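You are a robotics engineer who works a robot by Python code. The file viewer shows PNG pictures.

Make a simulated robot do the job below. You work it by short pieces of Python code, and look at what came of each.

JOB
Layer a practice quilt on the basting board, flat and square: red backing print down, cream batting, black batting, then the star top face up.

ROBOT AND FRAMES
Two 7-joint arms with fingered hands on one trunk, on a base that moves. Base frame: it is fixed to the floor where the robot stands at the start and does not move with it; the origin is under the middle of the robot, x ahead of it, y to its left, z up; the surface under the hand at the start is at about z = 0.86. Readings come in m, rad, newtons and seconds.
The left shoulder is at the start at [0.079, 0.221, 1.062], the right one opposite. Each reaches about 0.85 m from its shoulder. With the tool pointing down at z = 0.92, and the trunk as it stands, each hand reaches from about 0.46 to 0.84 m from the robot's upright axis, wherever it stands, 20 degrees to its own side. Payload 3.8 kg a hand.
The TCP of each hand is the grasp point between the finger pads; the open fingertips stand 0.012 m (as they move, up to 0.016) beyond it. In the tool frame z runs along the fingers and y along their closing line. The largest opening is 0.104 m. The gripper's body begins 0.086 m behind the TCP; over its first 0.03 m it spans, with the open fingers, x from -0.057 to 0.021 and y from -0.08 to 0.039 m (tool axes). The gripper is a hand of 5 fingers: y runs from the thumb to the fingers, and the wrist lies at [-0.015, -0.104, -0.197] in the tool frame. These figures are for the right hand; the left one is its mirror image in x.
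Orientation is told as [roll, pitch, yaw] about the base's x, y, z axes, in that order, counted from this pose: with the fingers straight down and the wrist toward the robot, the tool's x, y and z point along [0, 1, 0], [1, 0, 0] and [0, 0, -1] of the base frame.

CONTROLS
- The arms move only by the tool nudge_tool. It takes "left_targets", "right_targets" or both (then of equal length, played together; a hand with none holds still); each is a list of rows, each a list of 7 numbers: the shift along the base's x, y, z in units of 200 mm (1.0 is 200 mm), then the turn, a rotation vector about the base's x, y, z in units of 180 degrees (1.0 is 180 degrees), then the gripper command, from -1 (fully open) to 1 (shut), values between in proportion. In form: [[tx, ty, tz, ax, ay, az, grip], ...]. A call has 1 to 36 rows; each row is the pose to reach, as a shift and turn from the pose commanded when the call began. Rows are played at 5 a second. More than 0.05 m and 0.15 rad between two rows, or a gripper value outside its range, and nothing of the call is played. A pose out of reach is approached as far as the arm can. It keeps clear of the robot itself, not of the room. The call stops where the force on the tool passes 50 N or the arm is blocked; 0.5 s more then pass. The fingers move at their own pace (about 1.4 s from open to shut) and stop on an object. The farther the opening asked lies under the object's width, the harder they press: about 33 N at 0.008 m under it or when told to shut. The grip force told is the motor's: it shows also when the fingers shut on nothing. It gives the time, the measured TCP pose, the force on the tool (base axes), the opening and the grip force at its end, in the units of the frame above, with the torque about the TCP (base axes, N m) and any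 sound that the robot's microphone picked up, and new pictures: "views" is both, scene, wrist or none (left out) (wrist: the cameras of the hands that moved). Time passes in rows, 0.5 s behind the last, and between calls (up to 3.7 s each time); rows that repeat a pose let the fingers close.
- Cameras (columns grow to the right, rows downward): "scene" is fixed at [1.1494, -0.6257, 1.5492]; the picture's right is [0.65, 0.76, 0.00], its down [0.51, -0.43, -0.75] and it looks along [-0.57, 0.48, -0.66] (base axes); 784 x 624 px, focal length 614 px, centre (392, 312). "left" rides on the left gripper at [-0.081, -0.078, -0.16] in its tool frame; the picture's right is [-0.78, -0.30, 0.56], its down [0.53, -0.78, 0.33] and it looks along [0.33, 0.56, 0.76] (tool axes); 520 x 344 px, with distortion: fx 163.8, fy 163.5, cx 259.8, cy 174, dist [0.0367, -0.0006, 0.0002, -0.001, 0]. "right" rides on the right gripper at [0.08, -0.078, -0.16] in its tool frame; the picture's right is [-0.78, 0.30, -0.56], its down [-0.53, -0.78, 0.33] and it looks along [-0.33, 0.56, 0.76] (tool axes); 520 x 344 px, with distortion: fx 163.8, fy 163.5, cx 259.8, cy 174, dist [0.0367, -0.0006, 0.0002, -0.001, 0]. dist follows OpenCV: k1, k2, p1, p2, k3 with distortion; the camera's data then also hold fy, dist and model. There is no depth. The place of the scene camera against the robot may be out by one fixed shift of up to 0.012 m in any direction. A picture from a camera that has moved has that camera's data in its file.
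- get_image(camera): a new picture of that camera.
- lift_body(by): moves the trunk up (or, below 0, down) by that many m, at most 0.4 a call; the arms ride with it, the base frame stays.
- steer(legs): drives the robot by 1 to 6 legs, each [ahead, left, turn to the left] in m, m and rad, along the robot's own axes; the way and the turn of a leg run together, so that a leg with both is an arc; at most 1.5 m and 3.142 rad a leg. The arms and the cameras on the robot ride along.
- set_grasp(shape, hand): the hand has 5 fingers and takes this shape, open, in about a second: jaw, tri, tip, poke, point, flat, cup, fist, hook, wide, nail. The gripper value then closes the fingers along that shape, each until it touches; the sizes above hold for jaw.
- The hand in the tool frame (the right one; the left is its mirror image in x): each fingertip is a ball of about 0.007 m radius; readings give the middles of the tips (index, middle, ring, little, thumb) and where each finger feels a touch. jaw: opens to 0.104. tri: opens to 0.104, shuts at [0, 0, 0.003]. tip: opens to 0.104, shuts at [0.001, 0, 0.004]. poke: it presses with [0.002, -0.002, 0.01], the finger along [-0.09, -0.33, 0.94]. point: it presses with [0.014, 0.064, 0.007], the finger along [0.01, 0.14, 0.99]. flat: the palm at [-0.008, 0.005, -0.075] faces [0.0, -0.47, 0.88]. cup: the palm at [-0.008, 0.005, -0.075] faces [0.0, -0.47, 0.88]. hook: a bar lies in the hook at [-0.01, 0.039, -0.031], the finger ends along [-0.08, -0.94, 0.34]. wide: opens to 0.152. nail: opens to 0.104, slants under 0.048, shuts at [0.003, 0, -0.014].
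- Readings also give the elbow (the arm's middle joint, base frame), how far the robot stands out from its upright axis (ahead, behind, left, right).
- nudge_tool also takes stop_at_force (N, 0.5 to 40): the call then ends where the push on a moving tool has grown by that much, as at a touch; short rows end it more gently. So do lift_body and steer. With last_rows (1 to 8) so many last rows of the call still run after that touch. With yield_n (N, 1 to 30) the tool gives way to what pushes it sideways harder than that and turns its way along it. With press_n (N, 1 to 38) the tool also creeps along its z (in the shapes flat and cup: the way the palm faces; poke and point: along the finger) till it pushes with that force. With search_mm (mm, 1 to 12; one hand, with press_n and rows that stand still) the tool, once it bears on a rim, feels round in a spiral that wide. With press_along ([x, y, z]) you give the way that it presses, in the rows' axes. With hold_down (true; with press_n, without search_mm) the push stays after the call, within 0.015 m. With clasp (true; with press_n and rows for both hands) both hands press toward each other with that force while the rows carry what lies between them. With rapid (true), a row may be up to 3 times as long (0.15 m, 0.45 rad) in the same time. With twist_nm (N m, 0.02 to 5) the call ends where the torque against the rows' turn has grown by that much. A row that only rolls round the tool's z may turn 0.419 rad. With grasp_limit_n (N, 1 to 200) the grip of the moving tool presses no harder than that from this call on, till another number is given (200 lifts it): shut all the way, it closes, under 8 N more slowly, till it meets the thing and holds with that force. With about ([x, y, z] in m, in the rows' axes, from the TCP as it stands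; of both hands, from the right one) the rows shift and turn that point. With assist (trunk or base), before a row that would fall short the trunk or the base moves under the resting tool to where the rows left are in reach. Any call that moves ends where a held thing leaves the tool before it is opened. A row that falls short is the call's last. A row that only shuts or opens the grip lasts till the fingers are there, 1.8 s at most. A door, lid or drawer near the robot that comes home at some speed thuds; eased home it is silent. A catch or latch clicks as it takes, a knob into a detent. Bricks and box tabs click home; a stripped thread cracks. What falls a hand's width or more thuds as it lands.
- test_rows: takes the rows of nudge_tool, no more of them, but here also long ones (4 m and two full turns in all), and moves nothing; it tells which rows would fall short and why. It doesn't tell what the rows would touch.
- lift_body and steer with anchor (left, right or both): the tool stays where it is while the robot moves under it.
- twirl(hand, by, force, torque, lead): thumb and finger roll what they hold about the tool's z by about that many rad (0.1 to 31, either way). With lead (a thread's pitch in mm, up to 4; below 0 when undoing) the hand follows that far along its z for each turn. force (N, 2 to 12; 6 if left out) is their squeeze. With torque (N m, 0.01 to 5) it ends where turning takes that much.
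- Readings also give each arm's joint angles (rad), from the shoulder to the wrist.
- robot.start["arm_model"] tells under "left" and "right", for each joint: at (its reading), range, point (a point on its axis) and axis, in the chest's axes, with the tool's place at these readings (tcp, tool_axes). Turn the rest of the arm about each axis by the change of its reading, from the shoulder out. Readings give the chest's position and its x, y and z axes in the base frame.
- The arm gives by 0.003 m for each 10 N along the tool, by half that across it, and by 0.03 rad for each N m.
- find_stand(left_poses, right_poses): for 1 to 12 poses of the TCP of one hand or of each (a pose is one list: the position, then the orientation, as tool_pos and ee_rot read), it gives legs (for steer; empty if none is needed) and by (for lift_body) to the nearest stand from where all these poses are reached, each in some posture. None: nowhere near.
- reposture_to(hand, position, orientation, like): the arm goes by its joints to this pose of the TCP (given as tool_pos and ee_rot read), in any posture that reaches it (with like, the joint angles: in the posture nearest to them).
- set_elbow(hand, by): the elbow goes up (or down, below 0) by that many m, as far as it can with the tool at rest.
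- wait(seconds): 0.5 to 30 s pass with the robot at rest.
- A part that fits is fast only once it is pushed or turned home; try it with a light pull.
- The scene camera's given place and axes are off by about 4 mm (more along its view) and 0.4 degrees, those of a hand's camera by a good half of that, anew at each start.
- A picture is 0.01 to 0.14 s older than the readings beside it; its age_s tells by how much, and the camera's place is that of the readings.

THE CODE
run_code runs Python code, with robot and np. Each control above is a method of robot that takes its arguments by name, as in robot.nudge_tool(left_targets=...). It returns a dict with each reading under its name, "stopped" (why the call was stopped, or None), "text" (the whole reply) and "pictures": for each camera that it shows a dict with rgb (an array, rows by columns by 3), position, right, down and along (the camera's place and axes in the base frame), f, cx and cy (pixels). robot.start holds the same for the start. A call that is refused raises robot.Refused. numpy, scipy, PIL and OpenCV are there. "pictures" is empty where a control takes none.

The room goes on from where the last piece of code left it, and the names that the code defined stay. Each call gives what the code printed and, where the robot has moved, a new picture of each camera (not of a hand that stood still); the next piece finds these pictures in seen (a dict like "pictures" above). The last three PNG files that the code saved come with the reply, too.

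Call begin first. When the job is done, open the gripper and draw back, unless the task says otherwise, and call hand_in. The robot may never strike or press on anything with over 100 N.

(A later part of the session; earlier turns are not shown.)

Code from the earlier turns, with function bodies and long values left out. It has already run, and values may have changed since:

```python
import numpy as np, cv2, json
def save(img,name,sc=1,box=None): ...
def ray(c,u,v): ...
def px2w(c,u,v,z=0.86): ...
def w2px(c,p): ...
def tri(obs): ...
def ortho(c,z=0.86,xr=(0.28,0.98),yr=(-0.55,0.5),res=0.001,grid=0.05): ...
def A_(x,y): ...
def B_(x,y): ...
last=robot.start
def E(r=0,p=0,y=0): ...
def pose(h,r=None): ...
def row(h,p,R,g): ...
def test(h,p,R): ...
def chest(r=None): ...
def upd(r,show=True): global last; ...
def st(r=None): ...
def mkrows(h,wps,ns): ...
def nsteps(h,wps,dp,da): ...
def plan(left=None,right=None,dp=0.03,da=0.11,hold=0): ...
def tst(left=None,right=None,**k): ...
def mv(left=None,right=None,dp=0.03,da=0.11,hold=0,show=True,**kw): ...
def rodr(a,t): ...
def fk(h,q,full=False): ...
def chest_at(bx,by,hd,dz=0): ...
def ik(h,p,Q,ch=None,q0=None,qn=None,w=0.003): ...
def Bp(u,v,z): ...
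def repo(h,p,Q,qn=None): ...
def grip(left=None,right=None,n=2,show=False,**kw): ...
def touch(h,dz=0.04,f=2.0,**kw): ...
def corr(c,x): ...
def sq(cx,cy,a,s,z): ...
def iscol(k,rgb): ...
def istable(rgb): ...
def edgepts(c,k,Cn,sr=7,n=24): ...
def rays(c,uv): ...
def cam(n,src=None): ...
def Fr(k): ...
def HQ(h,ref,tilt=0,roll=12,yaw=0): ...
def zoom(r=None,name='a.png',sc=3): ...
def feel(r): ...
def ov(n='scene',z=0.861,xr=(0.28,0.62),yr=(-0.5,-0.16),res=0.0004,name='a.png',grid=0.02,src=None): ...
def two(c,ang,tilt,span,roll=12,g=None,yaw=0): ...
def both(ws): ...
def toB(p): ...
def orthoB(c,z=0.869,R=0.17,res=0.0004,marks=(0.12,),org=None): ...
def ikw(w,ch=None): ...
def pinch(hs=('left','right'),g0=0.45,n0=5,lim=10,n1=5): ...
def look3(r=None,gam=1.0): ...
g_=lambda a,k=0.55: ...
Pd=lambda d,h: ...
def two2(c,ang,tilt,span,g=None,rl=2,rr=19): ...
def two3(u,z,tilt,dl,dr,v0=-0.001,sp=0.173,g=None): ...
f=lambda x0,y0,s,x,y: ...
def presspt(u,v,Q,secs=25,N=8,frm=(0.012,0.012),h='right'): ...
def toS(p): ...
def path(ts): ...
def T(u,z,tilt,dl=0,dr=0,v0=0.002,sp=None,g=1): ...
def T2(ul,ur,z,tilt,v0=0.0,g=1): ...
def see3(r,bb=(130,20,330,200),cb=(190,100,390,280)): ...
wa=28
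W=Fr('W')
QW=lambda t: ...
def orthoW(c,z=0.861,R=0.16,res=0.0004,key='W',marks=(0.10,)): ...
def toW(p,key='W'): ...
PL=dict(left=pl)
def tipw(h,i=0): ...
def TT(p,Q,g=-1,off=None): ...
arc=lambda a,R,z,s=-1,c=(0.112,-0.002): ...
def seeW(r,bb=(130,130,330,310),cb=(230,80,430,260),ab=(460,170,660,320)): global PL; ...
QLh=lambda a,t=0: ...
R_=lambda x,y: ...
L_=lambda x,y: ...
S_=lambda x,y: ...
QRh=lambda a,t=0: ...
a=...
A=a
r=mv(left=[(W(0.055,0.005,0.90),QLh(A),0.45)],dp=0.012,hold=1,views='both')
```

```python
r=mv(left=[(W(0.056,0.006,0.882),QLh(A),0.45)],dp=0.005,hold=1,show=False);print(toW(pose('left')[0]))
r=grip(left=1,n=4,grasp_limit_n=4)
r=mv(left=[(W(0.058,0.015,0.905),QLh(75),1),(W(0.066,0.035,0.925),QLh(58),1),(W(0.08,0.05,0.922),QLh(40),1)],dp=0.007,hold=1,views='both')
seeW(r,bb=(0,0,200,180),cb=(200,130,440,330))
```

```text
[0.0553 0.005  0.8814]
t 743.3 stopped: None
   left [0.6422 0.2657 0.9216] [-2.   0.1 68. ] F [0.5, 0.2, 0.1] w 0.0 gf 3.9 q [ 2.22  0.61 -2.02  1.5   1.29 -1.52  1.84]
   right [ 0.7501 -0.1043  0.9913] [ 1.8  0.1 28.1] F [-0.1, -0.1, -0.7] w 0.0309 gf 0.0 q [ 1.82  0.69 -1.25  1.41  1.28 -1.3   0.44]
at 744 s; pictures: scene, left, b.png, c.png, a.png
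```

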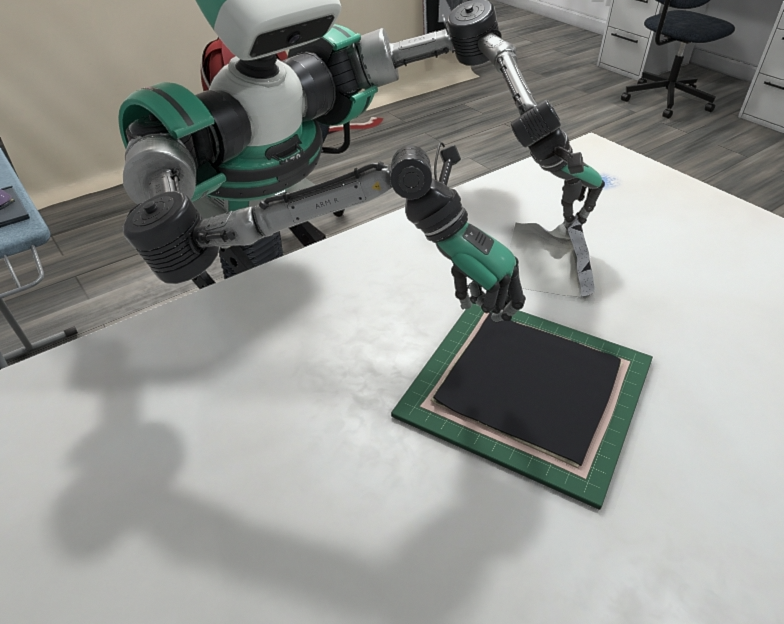

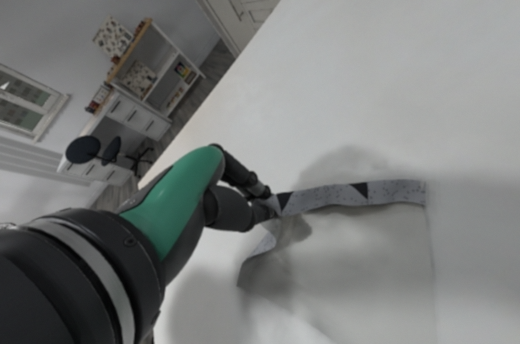

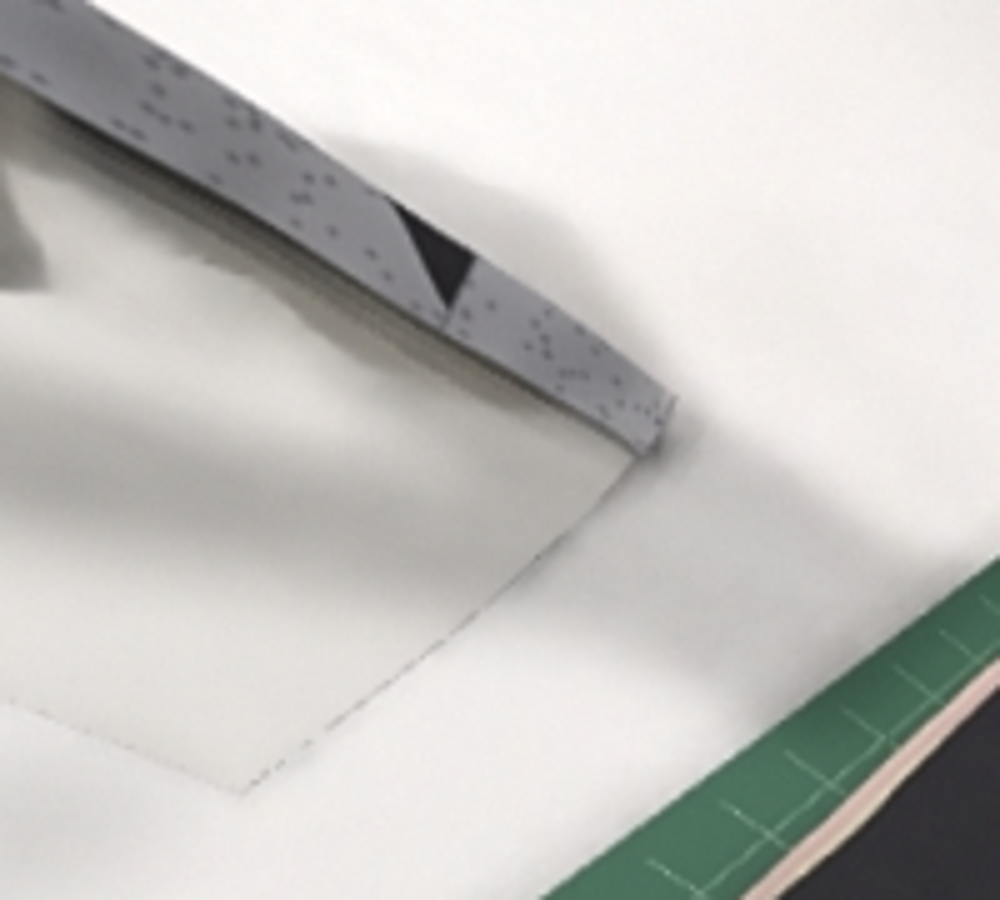

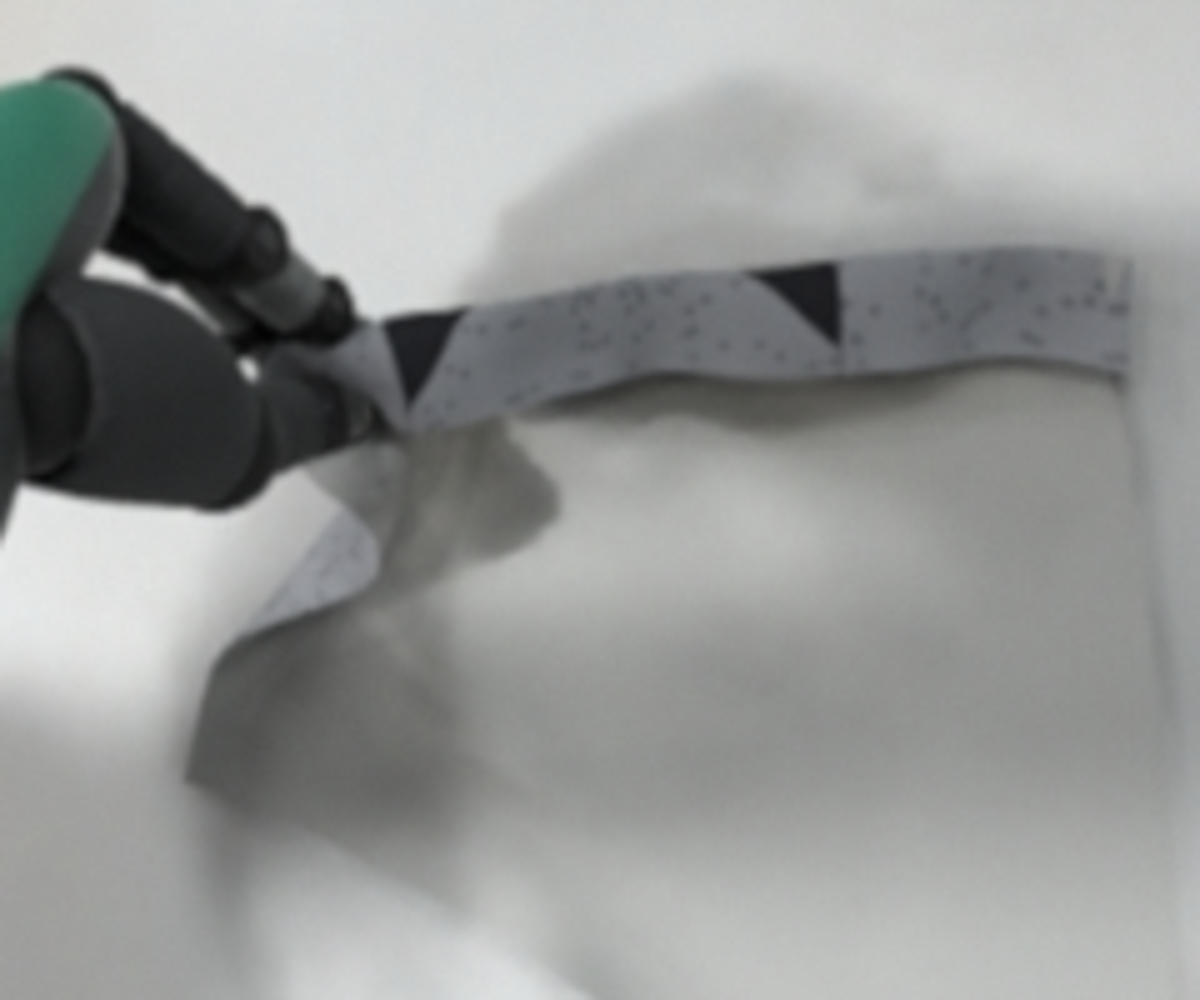

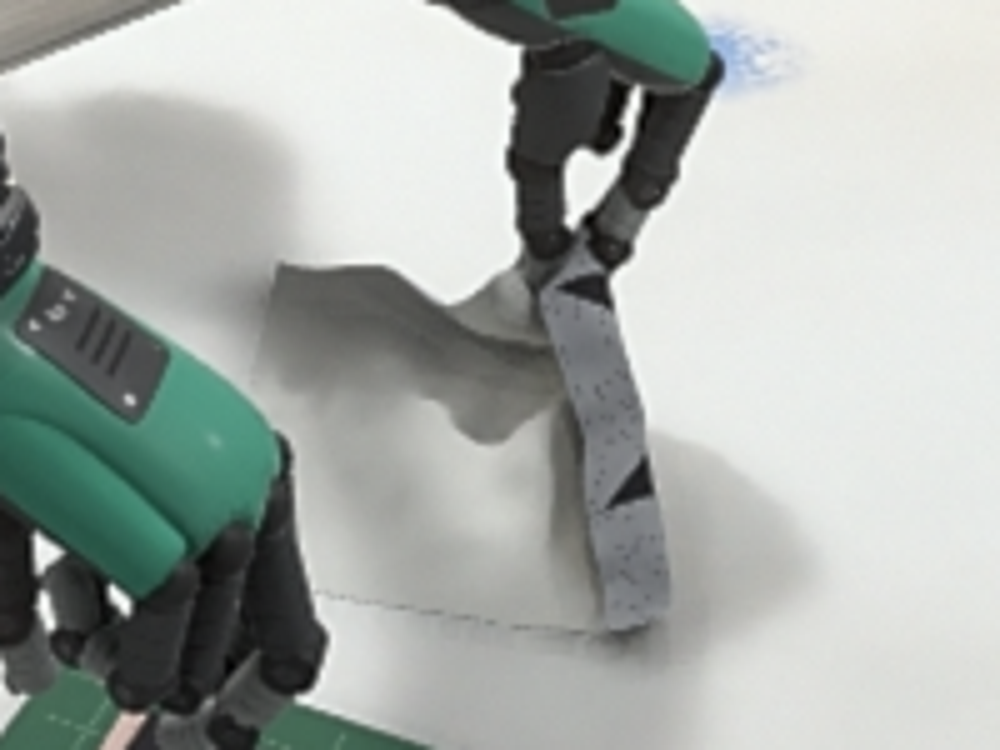

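```python
r=mv(left=[(W(0.10,0.062,0.905),QLh(22),1),(W(0.118,0.068,0.887),QLh(10),1)],dp=0.006,hold=1,show=False)
r=grip(left=0.5,n=3)
r=mv(left=[(W(0.122,0.07,0.92),QLh(10),0.5),(W(0.08,0.12,0.96),QLh(-10),0.5)],dp=0.02,hold=0,show=False)
r=mv(right=[(W(0.03,-0.19,0.97),HQ('right',wa,0,2,10),0.42)],hold=1,views='both')
seeW(r,bb=(10,50,250,250),cb=(250,80,490,300))
save(orthoW(cam('left',PL),z=0.862,R=0.17,res=0.0004),'c.png')
```

```text
t 751.0 stopped: None
   left [0.612  0.3265 0.9606] [-1.8 -0.1 18.1] F [0.1, 0.9, 0.2] w 0.0254 gf 0.1 q [ 2.26  1.06 -1.94  1.68  1.38 -1.08  0.79]
   right [0.7117 0.0286 0.9683] [ 2.2 -0.1 37.9] F [-0.7, 0.3, -0.1] w 0.0309 gf 0.0 q [ 1.78  0.4  -1.3   1.32  1.23 -1.23  0.48]
at 751 s; pictures: scene, right, left, b.png, a.png, c.png
```

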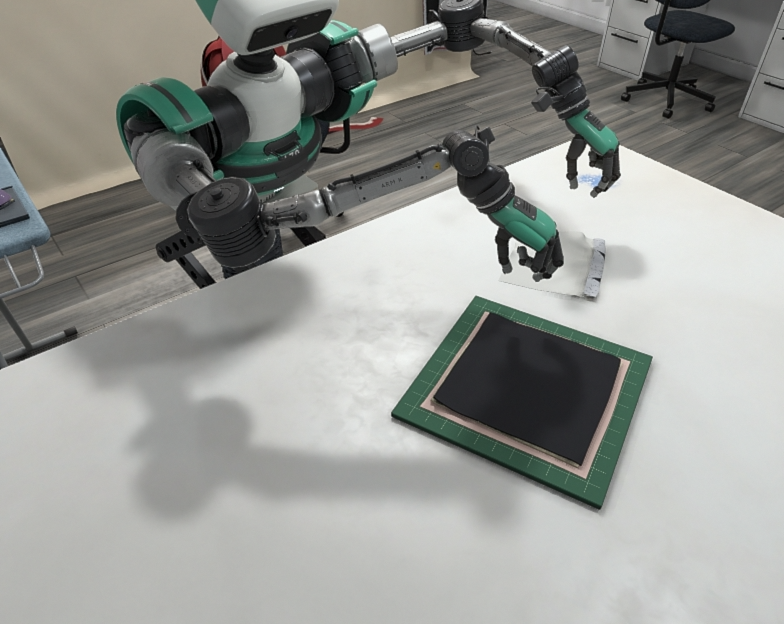

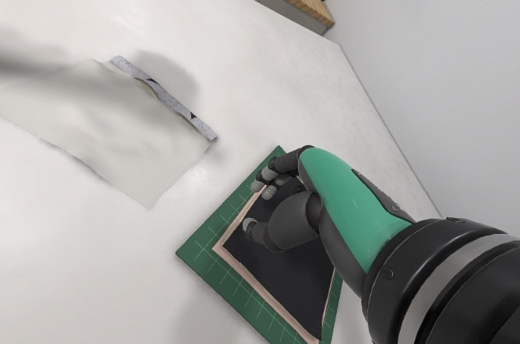

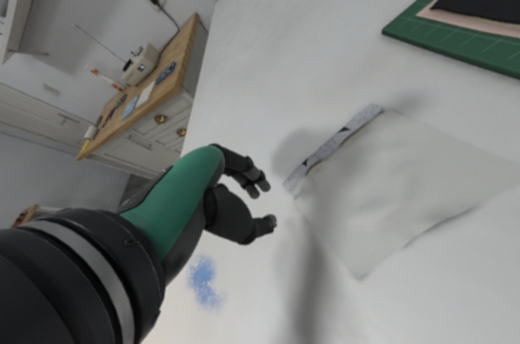

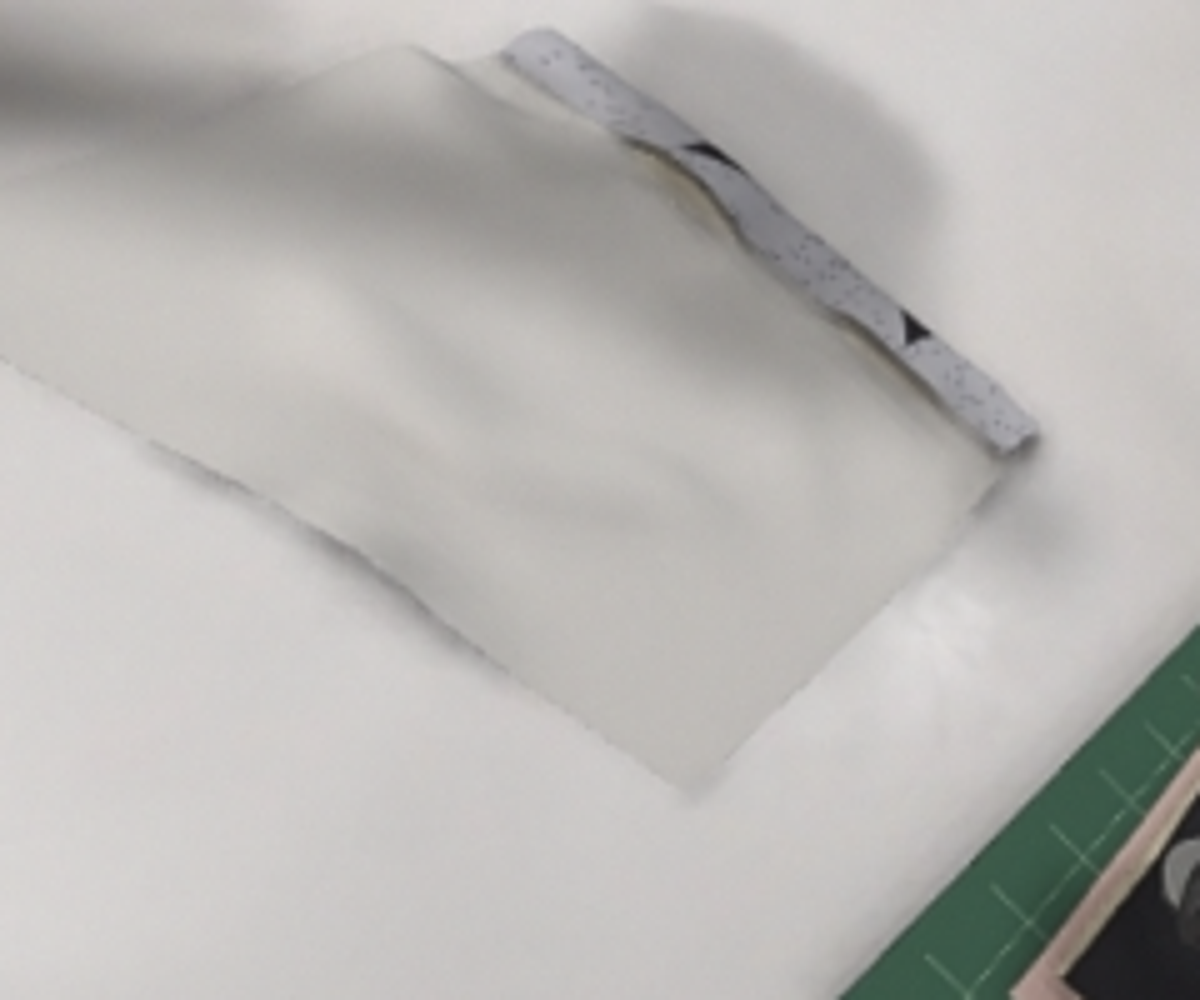

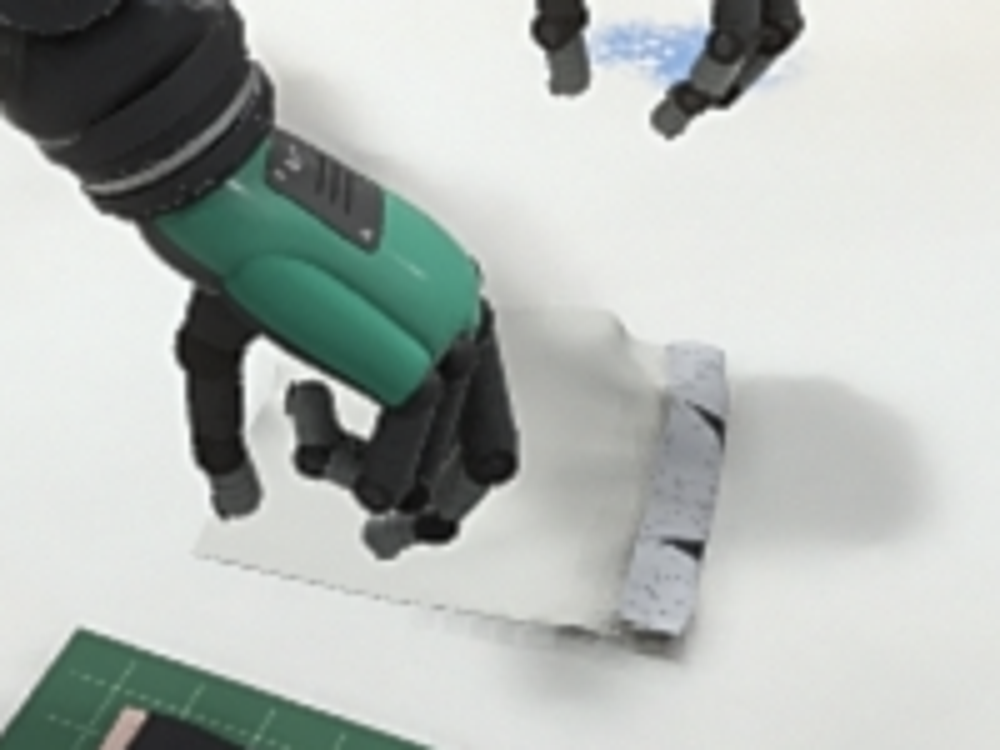

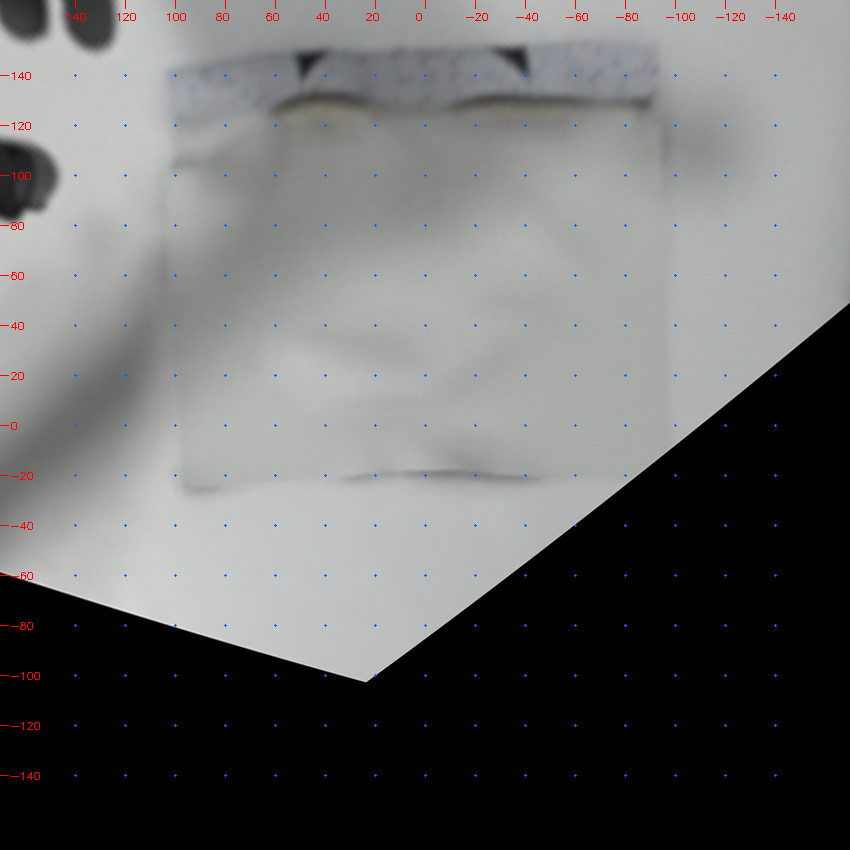

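```python
Qp=QRh(25);pin=W(0.04,-0.055,0.877)
QT=HQ('left',wa-18,45,0,0)
THL=np.array([0.0003,-0.0588,0.0019])
r=mv(left=[(W(0.12,0.10,0.97),HQ('left',wa-18,25,0,0),-1)],show=False,grasp_limit_n=9)
print(tst(right=[(pin+[0,0,0.06],Qp,0),(pin,Qp,0)]))
r=mv(right=[(pin+[0,0,0.06],Qp,0),(pin+[0,0,0.012],Qp,0)],dp=0.02,hold=1,show=False)
r=mv(right=[(pin,Qp,0)],dp=0.004,hold=1,show=False)
r=grip(right=0,n=6,press_n=5,press_along=[0,0,-1],hold_down=True,show=True)
THL=np.array(last['left_fingertips'][4]);print(THL)
print(tst(left=[TT(W(0.11,0.04,0.92),QT,off=THL),TT(W(0.11,0.04,0.87),QT,off=THL),TT(W(0.18,0.04,0.87),QT,off=THL)]))
r=mv(left=[TT(W(0.11,0.04,0.92),QT,off=THL),TT(W(0.11,0.04,0.885),QT,off=THL)],dp=0.015,hold=1,views='both')
print(toW(tipw('left',4)),r['left_elbow'])
seeW(r,bb=(120,60,360,260),cb=(200,130,440,330))
```

```text
every row is in reach
t 758.1 stopped: None
   left [0.6519 0.3297 0.9695] [ -0.2 -25.    9.6] F [0.5, -0.2, 0.3] w 0.0978 gf 0.1 q [ 2.09  1.18 -1.9   1.82  0.84 -0.69  1.  ]
   right [0.6549 0.1564 0.8723] [ 2.2 -0.1 53.3] F [1.6, 0.4, 4.8] w 0.0515 gf 0.0 q [ 1.61  0.1  -1.36  1.11  1.18 -1.03  0.32]
[ 0.0002 -0.0589  0.0017]
every row is in reach
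t 760.9 stopped: None
   left [0.7118 0.2792 0.9286] [ -0.1 -44.9  10.3] F [0.2, 0.3, -1.4] w 0.0978 gf 0.0 q [ 1.72  1.01 -1.75  1.76 -0.11 -0.72  1.74]
   right [0.6547 0.1567 0.8727] [ 2.2 -0.1 53.3] F [0.7, -0.8, 4.2] w 0.0514 gf 0.0 q [ 1.62  0.1  -1.36  1.12  1.18 -1.04  0.32]
[0.1088 0.0408 0.8858] [0.2131, 0.3993, 1.0689]
at 761 s; pictures: scene, right, left, b.png, c.png, a.png
```

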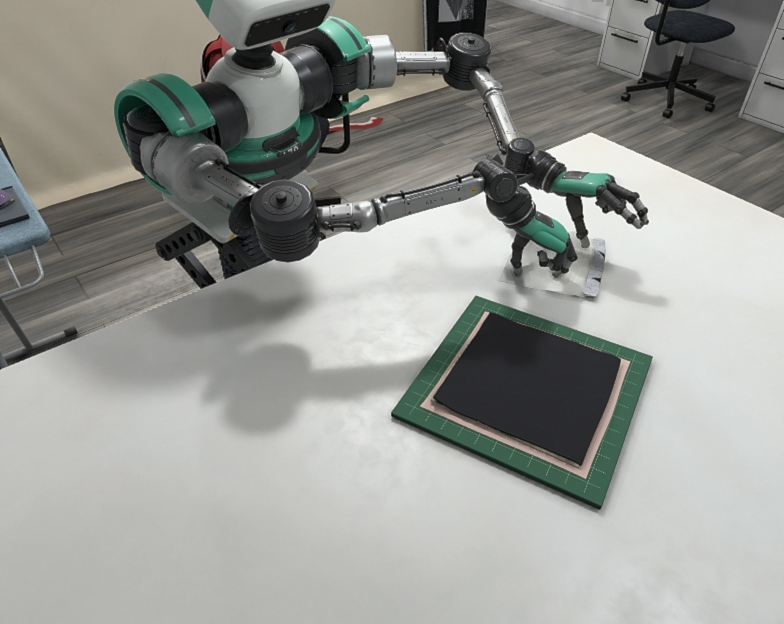

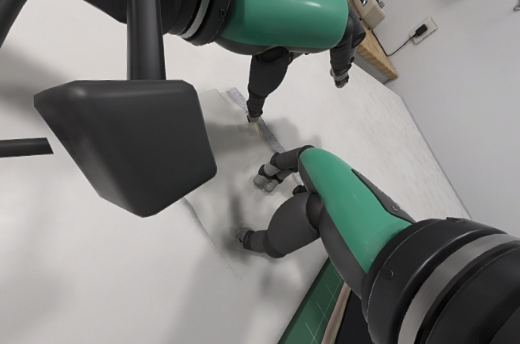

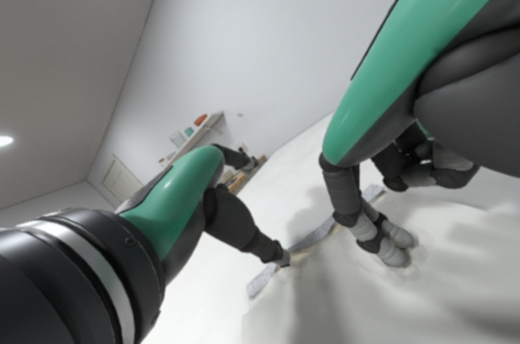

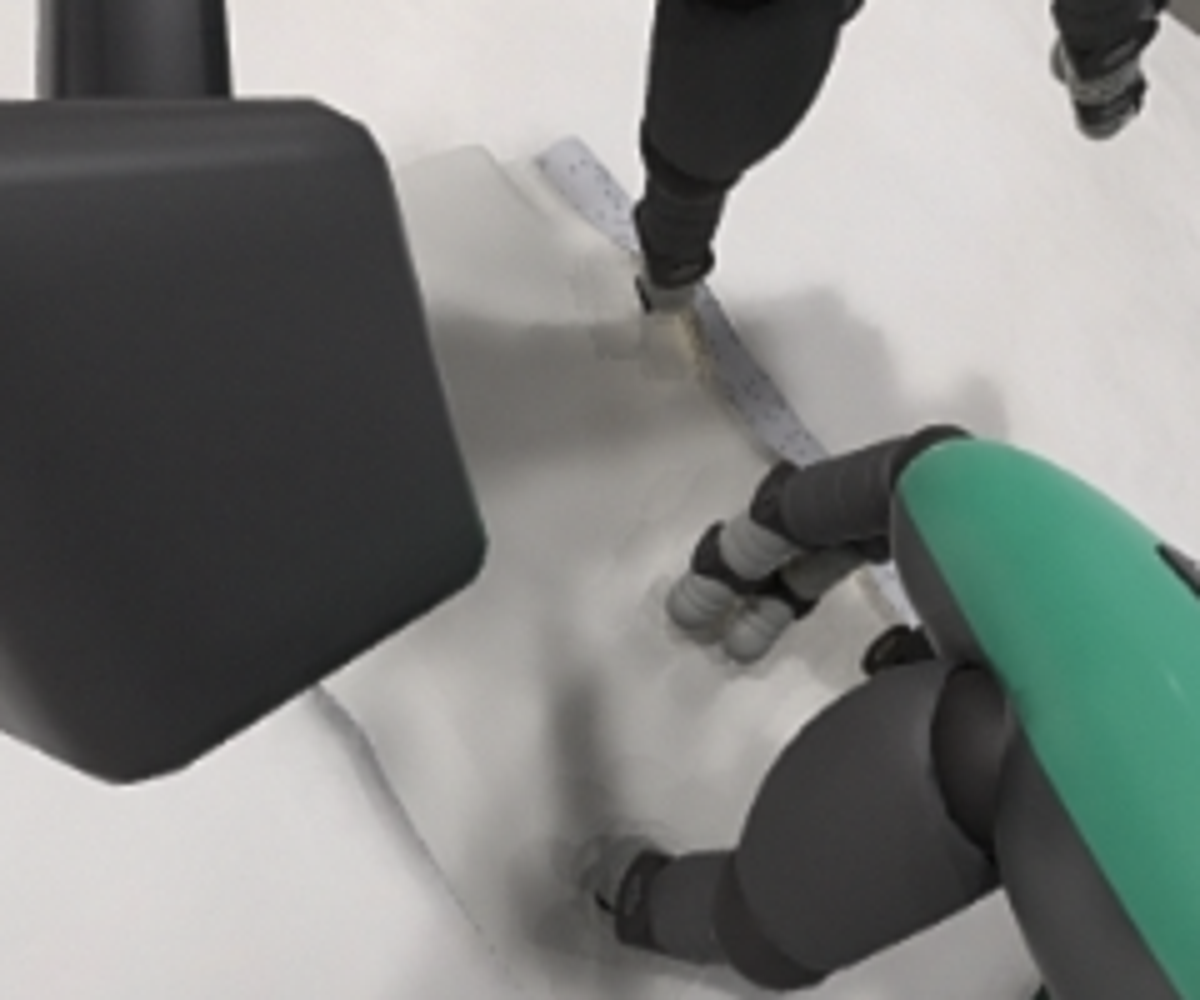

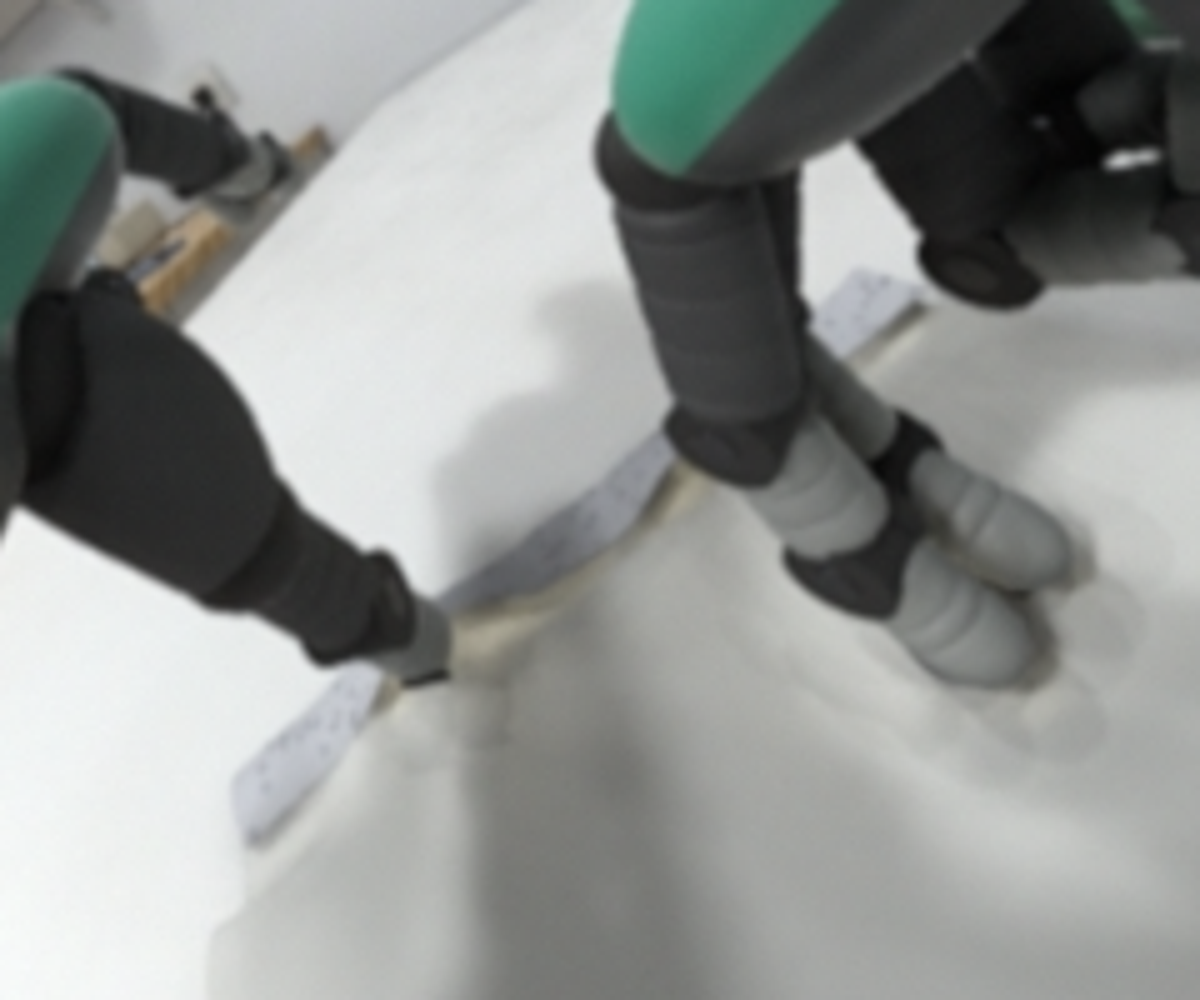

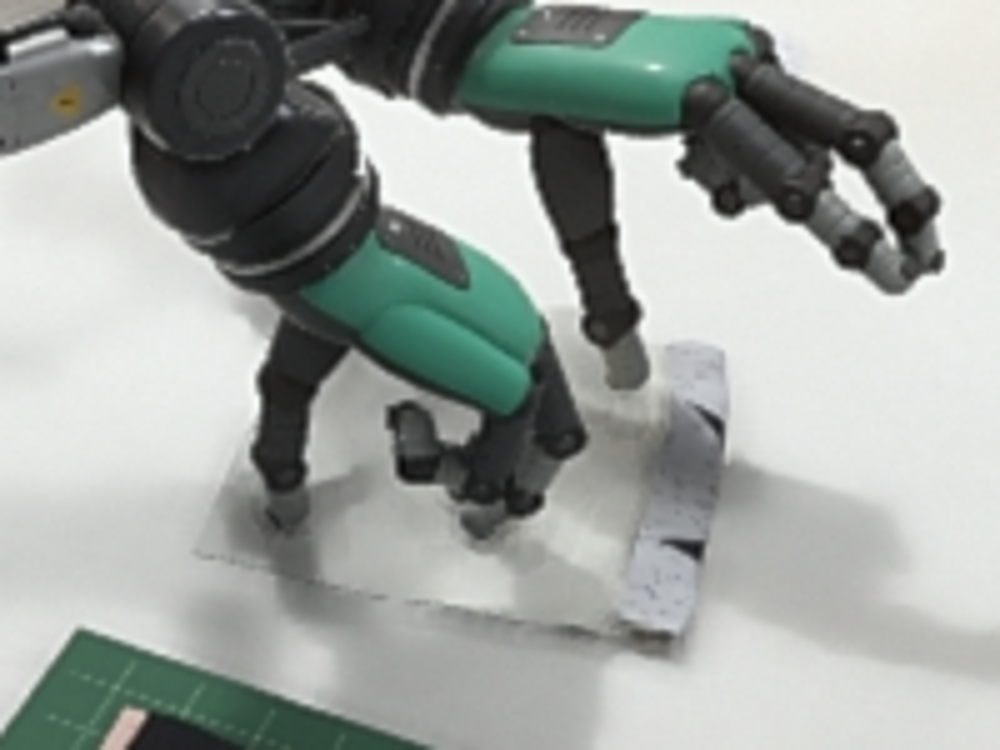

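```python
r=mv(left=[TT(W(0.112,0.04,0.875),QT,off=THL)],dp=0.004,hold=1,show=False)
r=touch('left',0.012,1.5);zt=tipw('left',4);print(toW(zt))
z0=zt[2]
r=mv(left=[TT(W(0.112,0.04,z0+0.0015),QT,off=THL)],dp=0.004,hold=2,show=False);print(toW(tipw('left',4)),r['left_wrist_force'])
r=mv(left=[TT(W(0.145,0.04,z0+0.0015),QT,off=THL)],dp=0.003,hold=1,views='both');print(toW(tipw('left',4)))
seeW(r,bb=(120,60,360,260),cb=(200,160,400,330))
```

```text
t 765.9 stopped: stopped in row 4 (left hand): the force on the tool changed by as much as was asked; the commanded pose now lies on the row's line, as far along as the tool got
   left [0.7154 0.2803 0.913 ] [ -0.1 -44.9  10.3] F [1.2, -0.2, -0.1] w 0.1019 gf 0.1 q [ 1.68  1.   -1.74  1.73 -0.16 -0.71  1.78]
   right [0.6528 0.1552 0.8727] [ 2.  -0.2 53.3] F [-0.1, -0.8, 5.7] w 0.0517 gf 0.1 q [ 1.62  0.1  -1.36  1.12  1.18 -1.04  0.32]
[0.1116 0.0405 0.8698]
[0.1112 0.0414 0.8713] [0.3, -0.6, -0.7]
t 769.5 stopped: None
   left [0.7454 0.2948 0.9143] [ -0.1 -44.7  10. ] F [-0.3, -0.3, -0.3] w 0.1011 gf 0.0 q [ 1.67  0.93 -1.71  1.58 -0.16 -0.62  1.78]
   right [0.6526 0.1552 0.8729] [ 2.  -0.2 53.3] F [0.8, 0.1, 4.9] w 0.0525 gf 0.0 q [ 1.62  0.1  -1.36  1.12  1.18 -1.04  0.32]
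[0.1449 0.0395 0.8712]
at 770 s; pictures: scene, left, b.png, c.png, a.png
```

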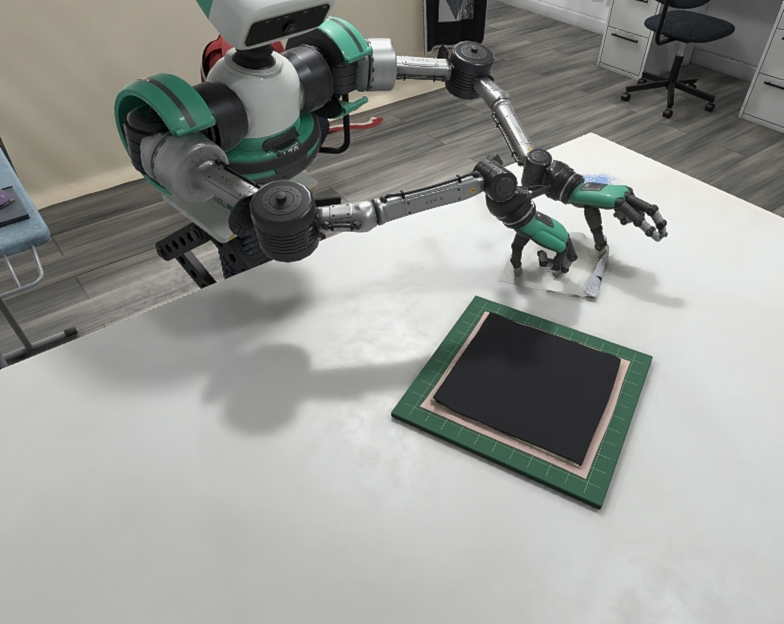

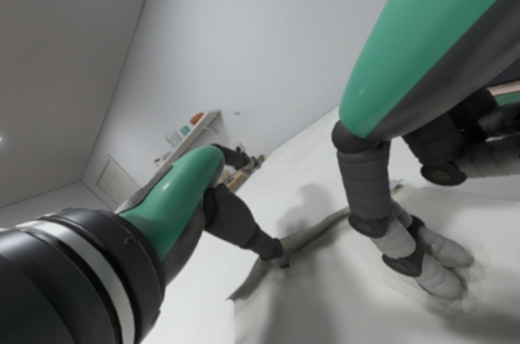

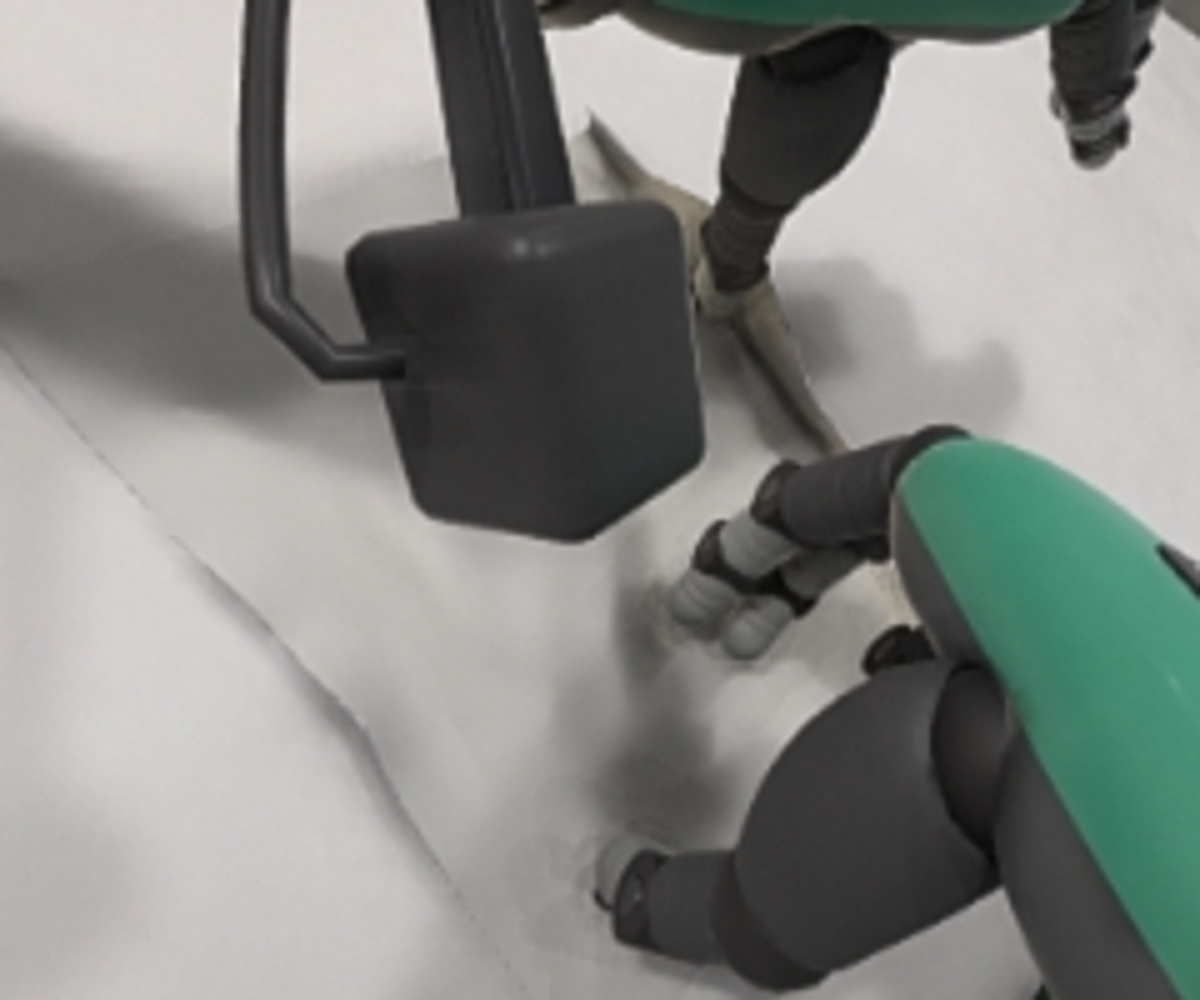

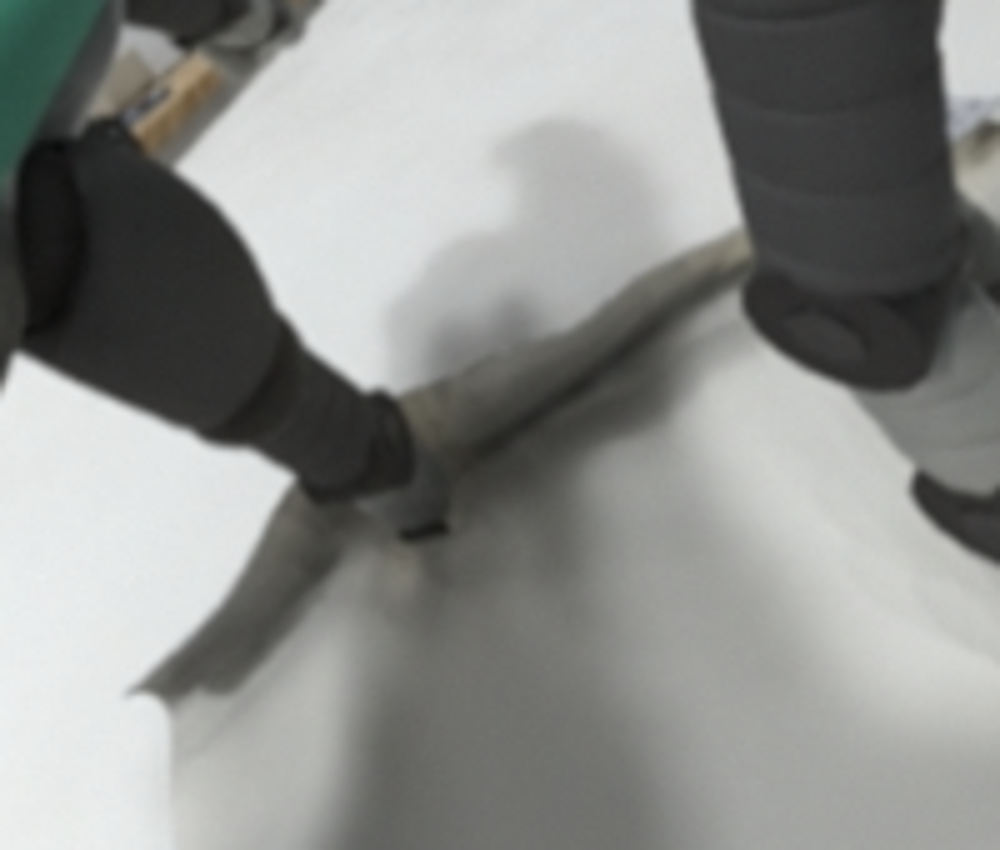

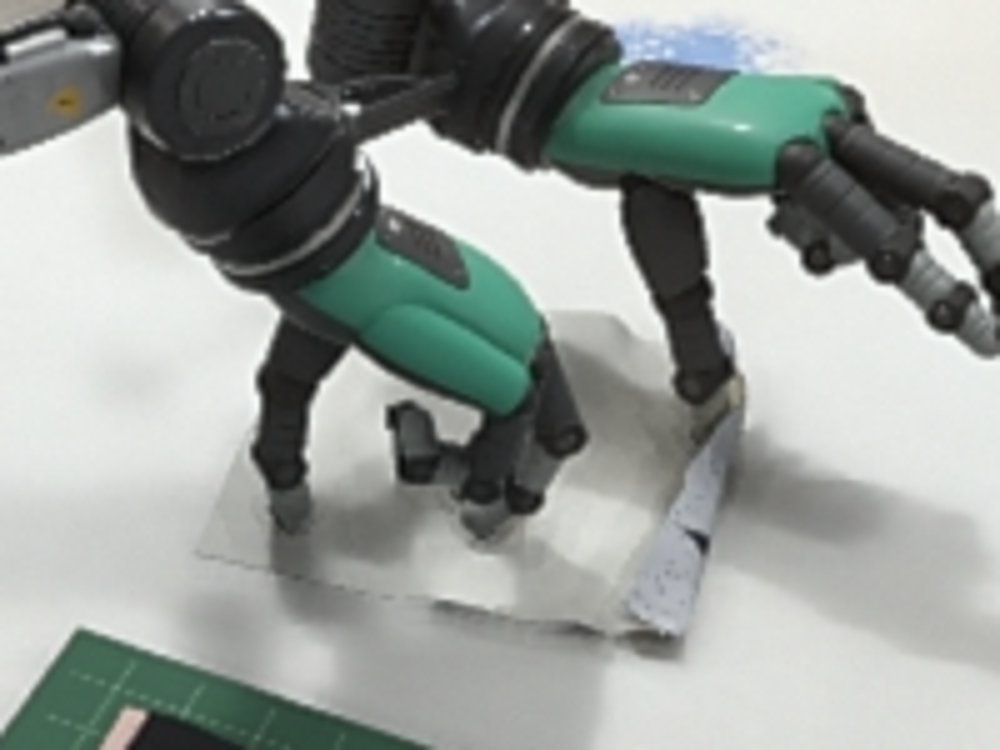

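```python
zz=z0+0.001
pth=[TT(W(0.158,0.04,zz),QT,off=THL),TT(W(0.16,0.015,zz),QT,off=THL),TT(W(0.16,0.06,zz),QT,off=THL),TT(W(0.154,0.088,zz),QT,off=THL)]
r=mv(left=pth,dp=0.004,hold=1,views='both');print(toW(tipw('left',4)))
save(r['pictures']['scene']['rgb'],'d.png',5,(460,170,660,320))
r=mv(left=[TT(W(0.15,0.088,zz+0.012),QT,off=THL),TT(W(0.13,0.10,zz+0.05),QT,off=THL)],dp=0.008,hold=1,views='both')
seeW(r,bb=(120,60,360,260),cb=(220,140,420,330))
```

```text
t 776.5 stopped: None
   left [0.7281 0.3416 0.9135] [ -0.7 -45.1  10.8] F [0.8, -1.2, 1.8] w 0.0966 gf 0.0 q [ 1.65  1.02 -1.7   1.57 -0.22 -0.52  1.83]
   right [0.6529 0.1555 0.8726] [ 2.1 -0.2 53.3] F [0.1, 0.2, 4.7] w 0.0524 gf 0.0 q [ 1.61  0.1  -1.36  1.11  1.18 -1.03  0.32]
[0.1513 0.088  0.87  ]
t 779.2 stopped: None
   left [0.7033 0.3417 0.9624] [  0.1 -45.1   9.6] F [-1.1, -0.6, -0.2] w 0.0982 gf 0.0 q [ 1.77  1.13 -1.72  1.73 -0.02 -0.54  1.65]
   right [0.6527 0.1558 0.8726] [ 2.1 -0.3 53.3] F [-0.8, 0.7, 5.7] w 0.0524 gf 0.0 q [ 1.61  0.1  -1.36  1.12  1.18 -1.03  0.32]
at 780 s; pictures: scene, left, b.png, c.png, a.png
```

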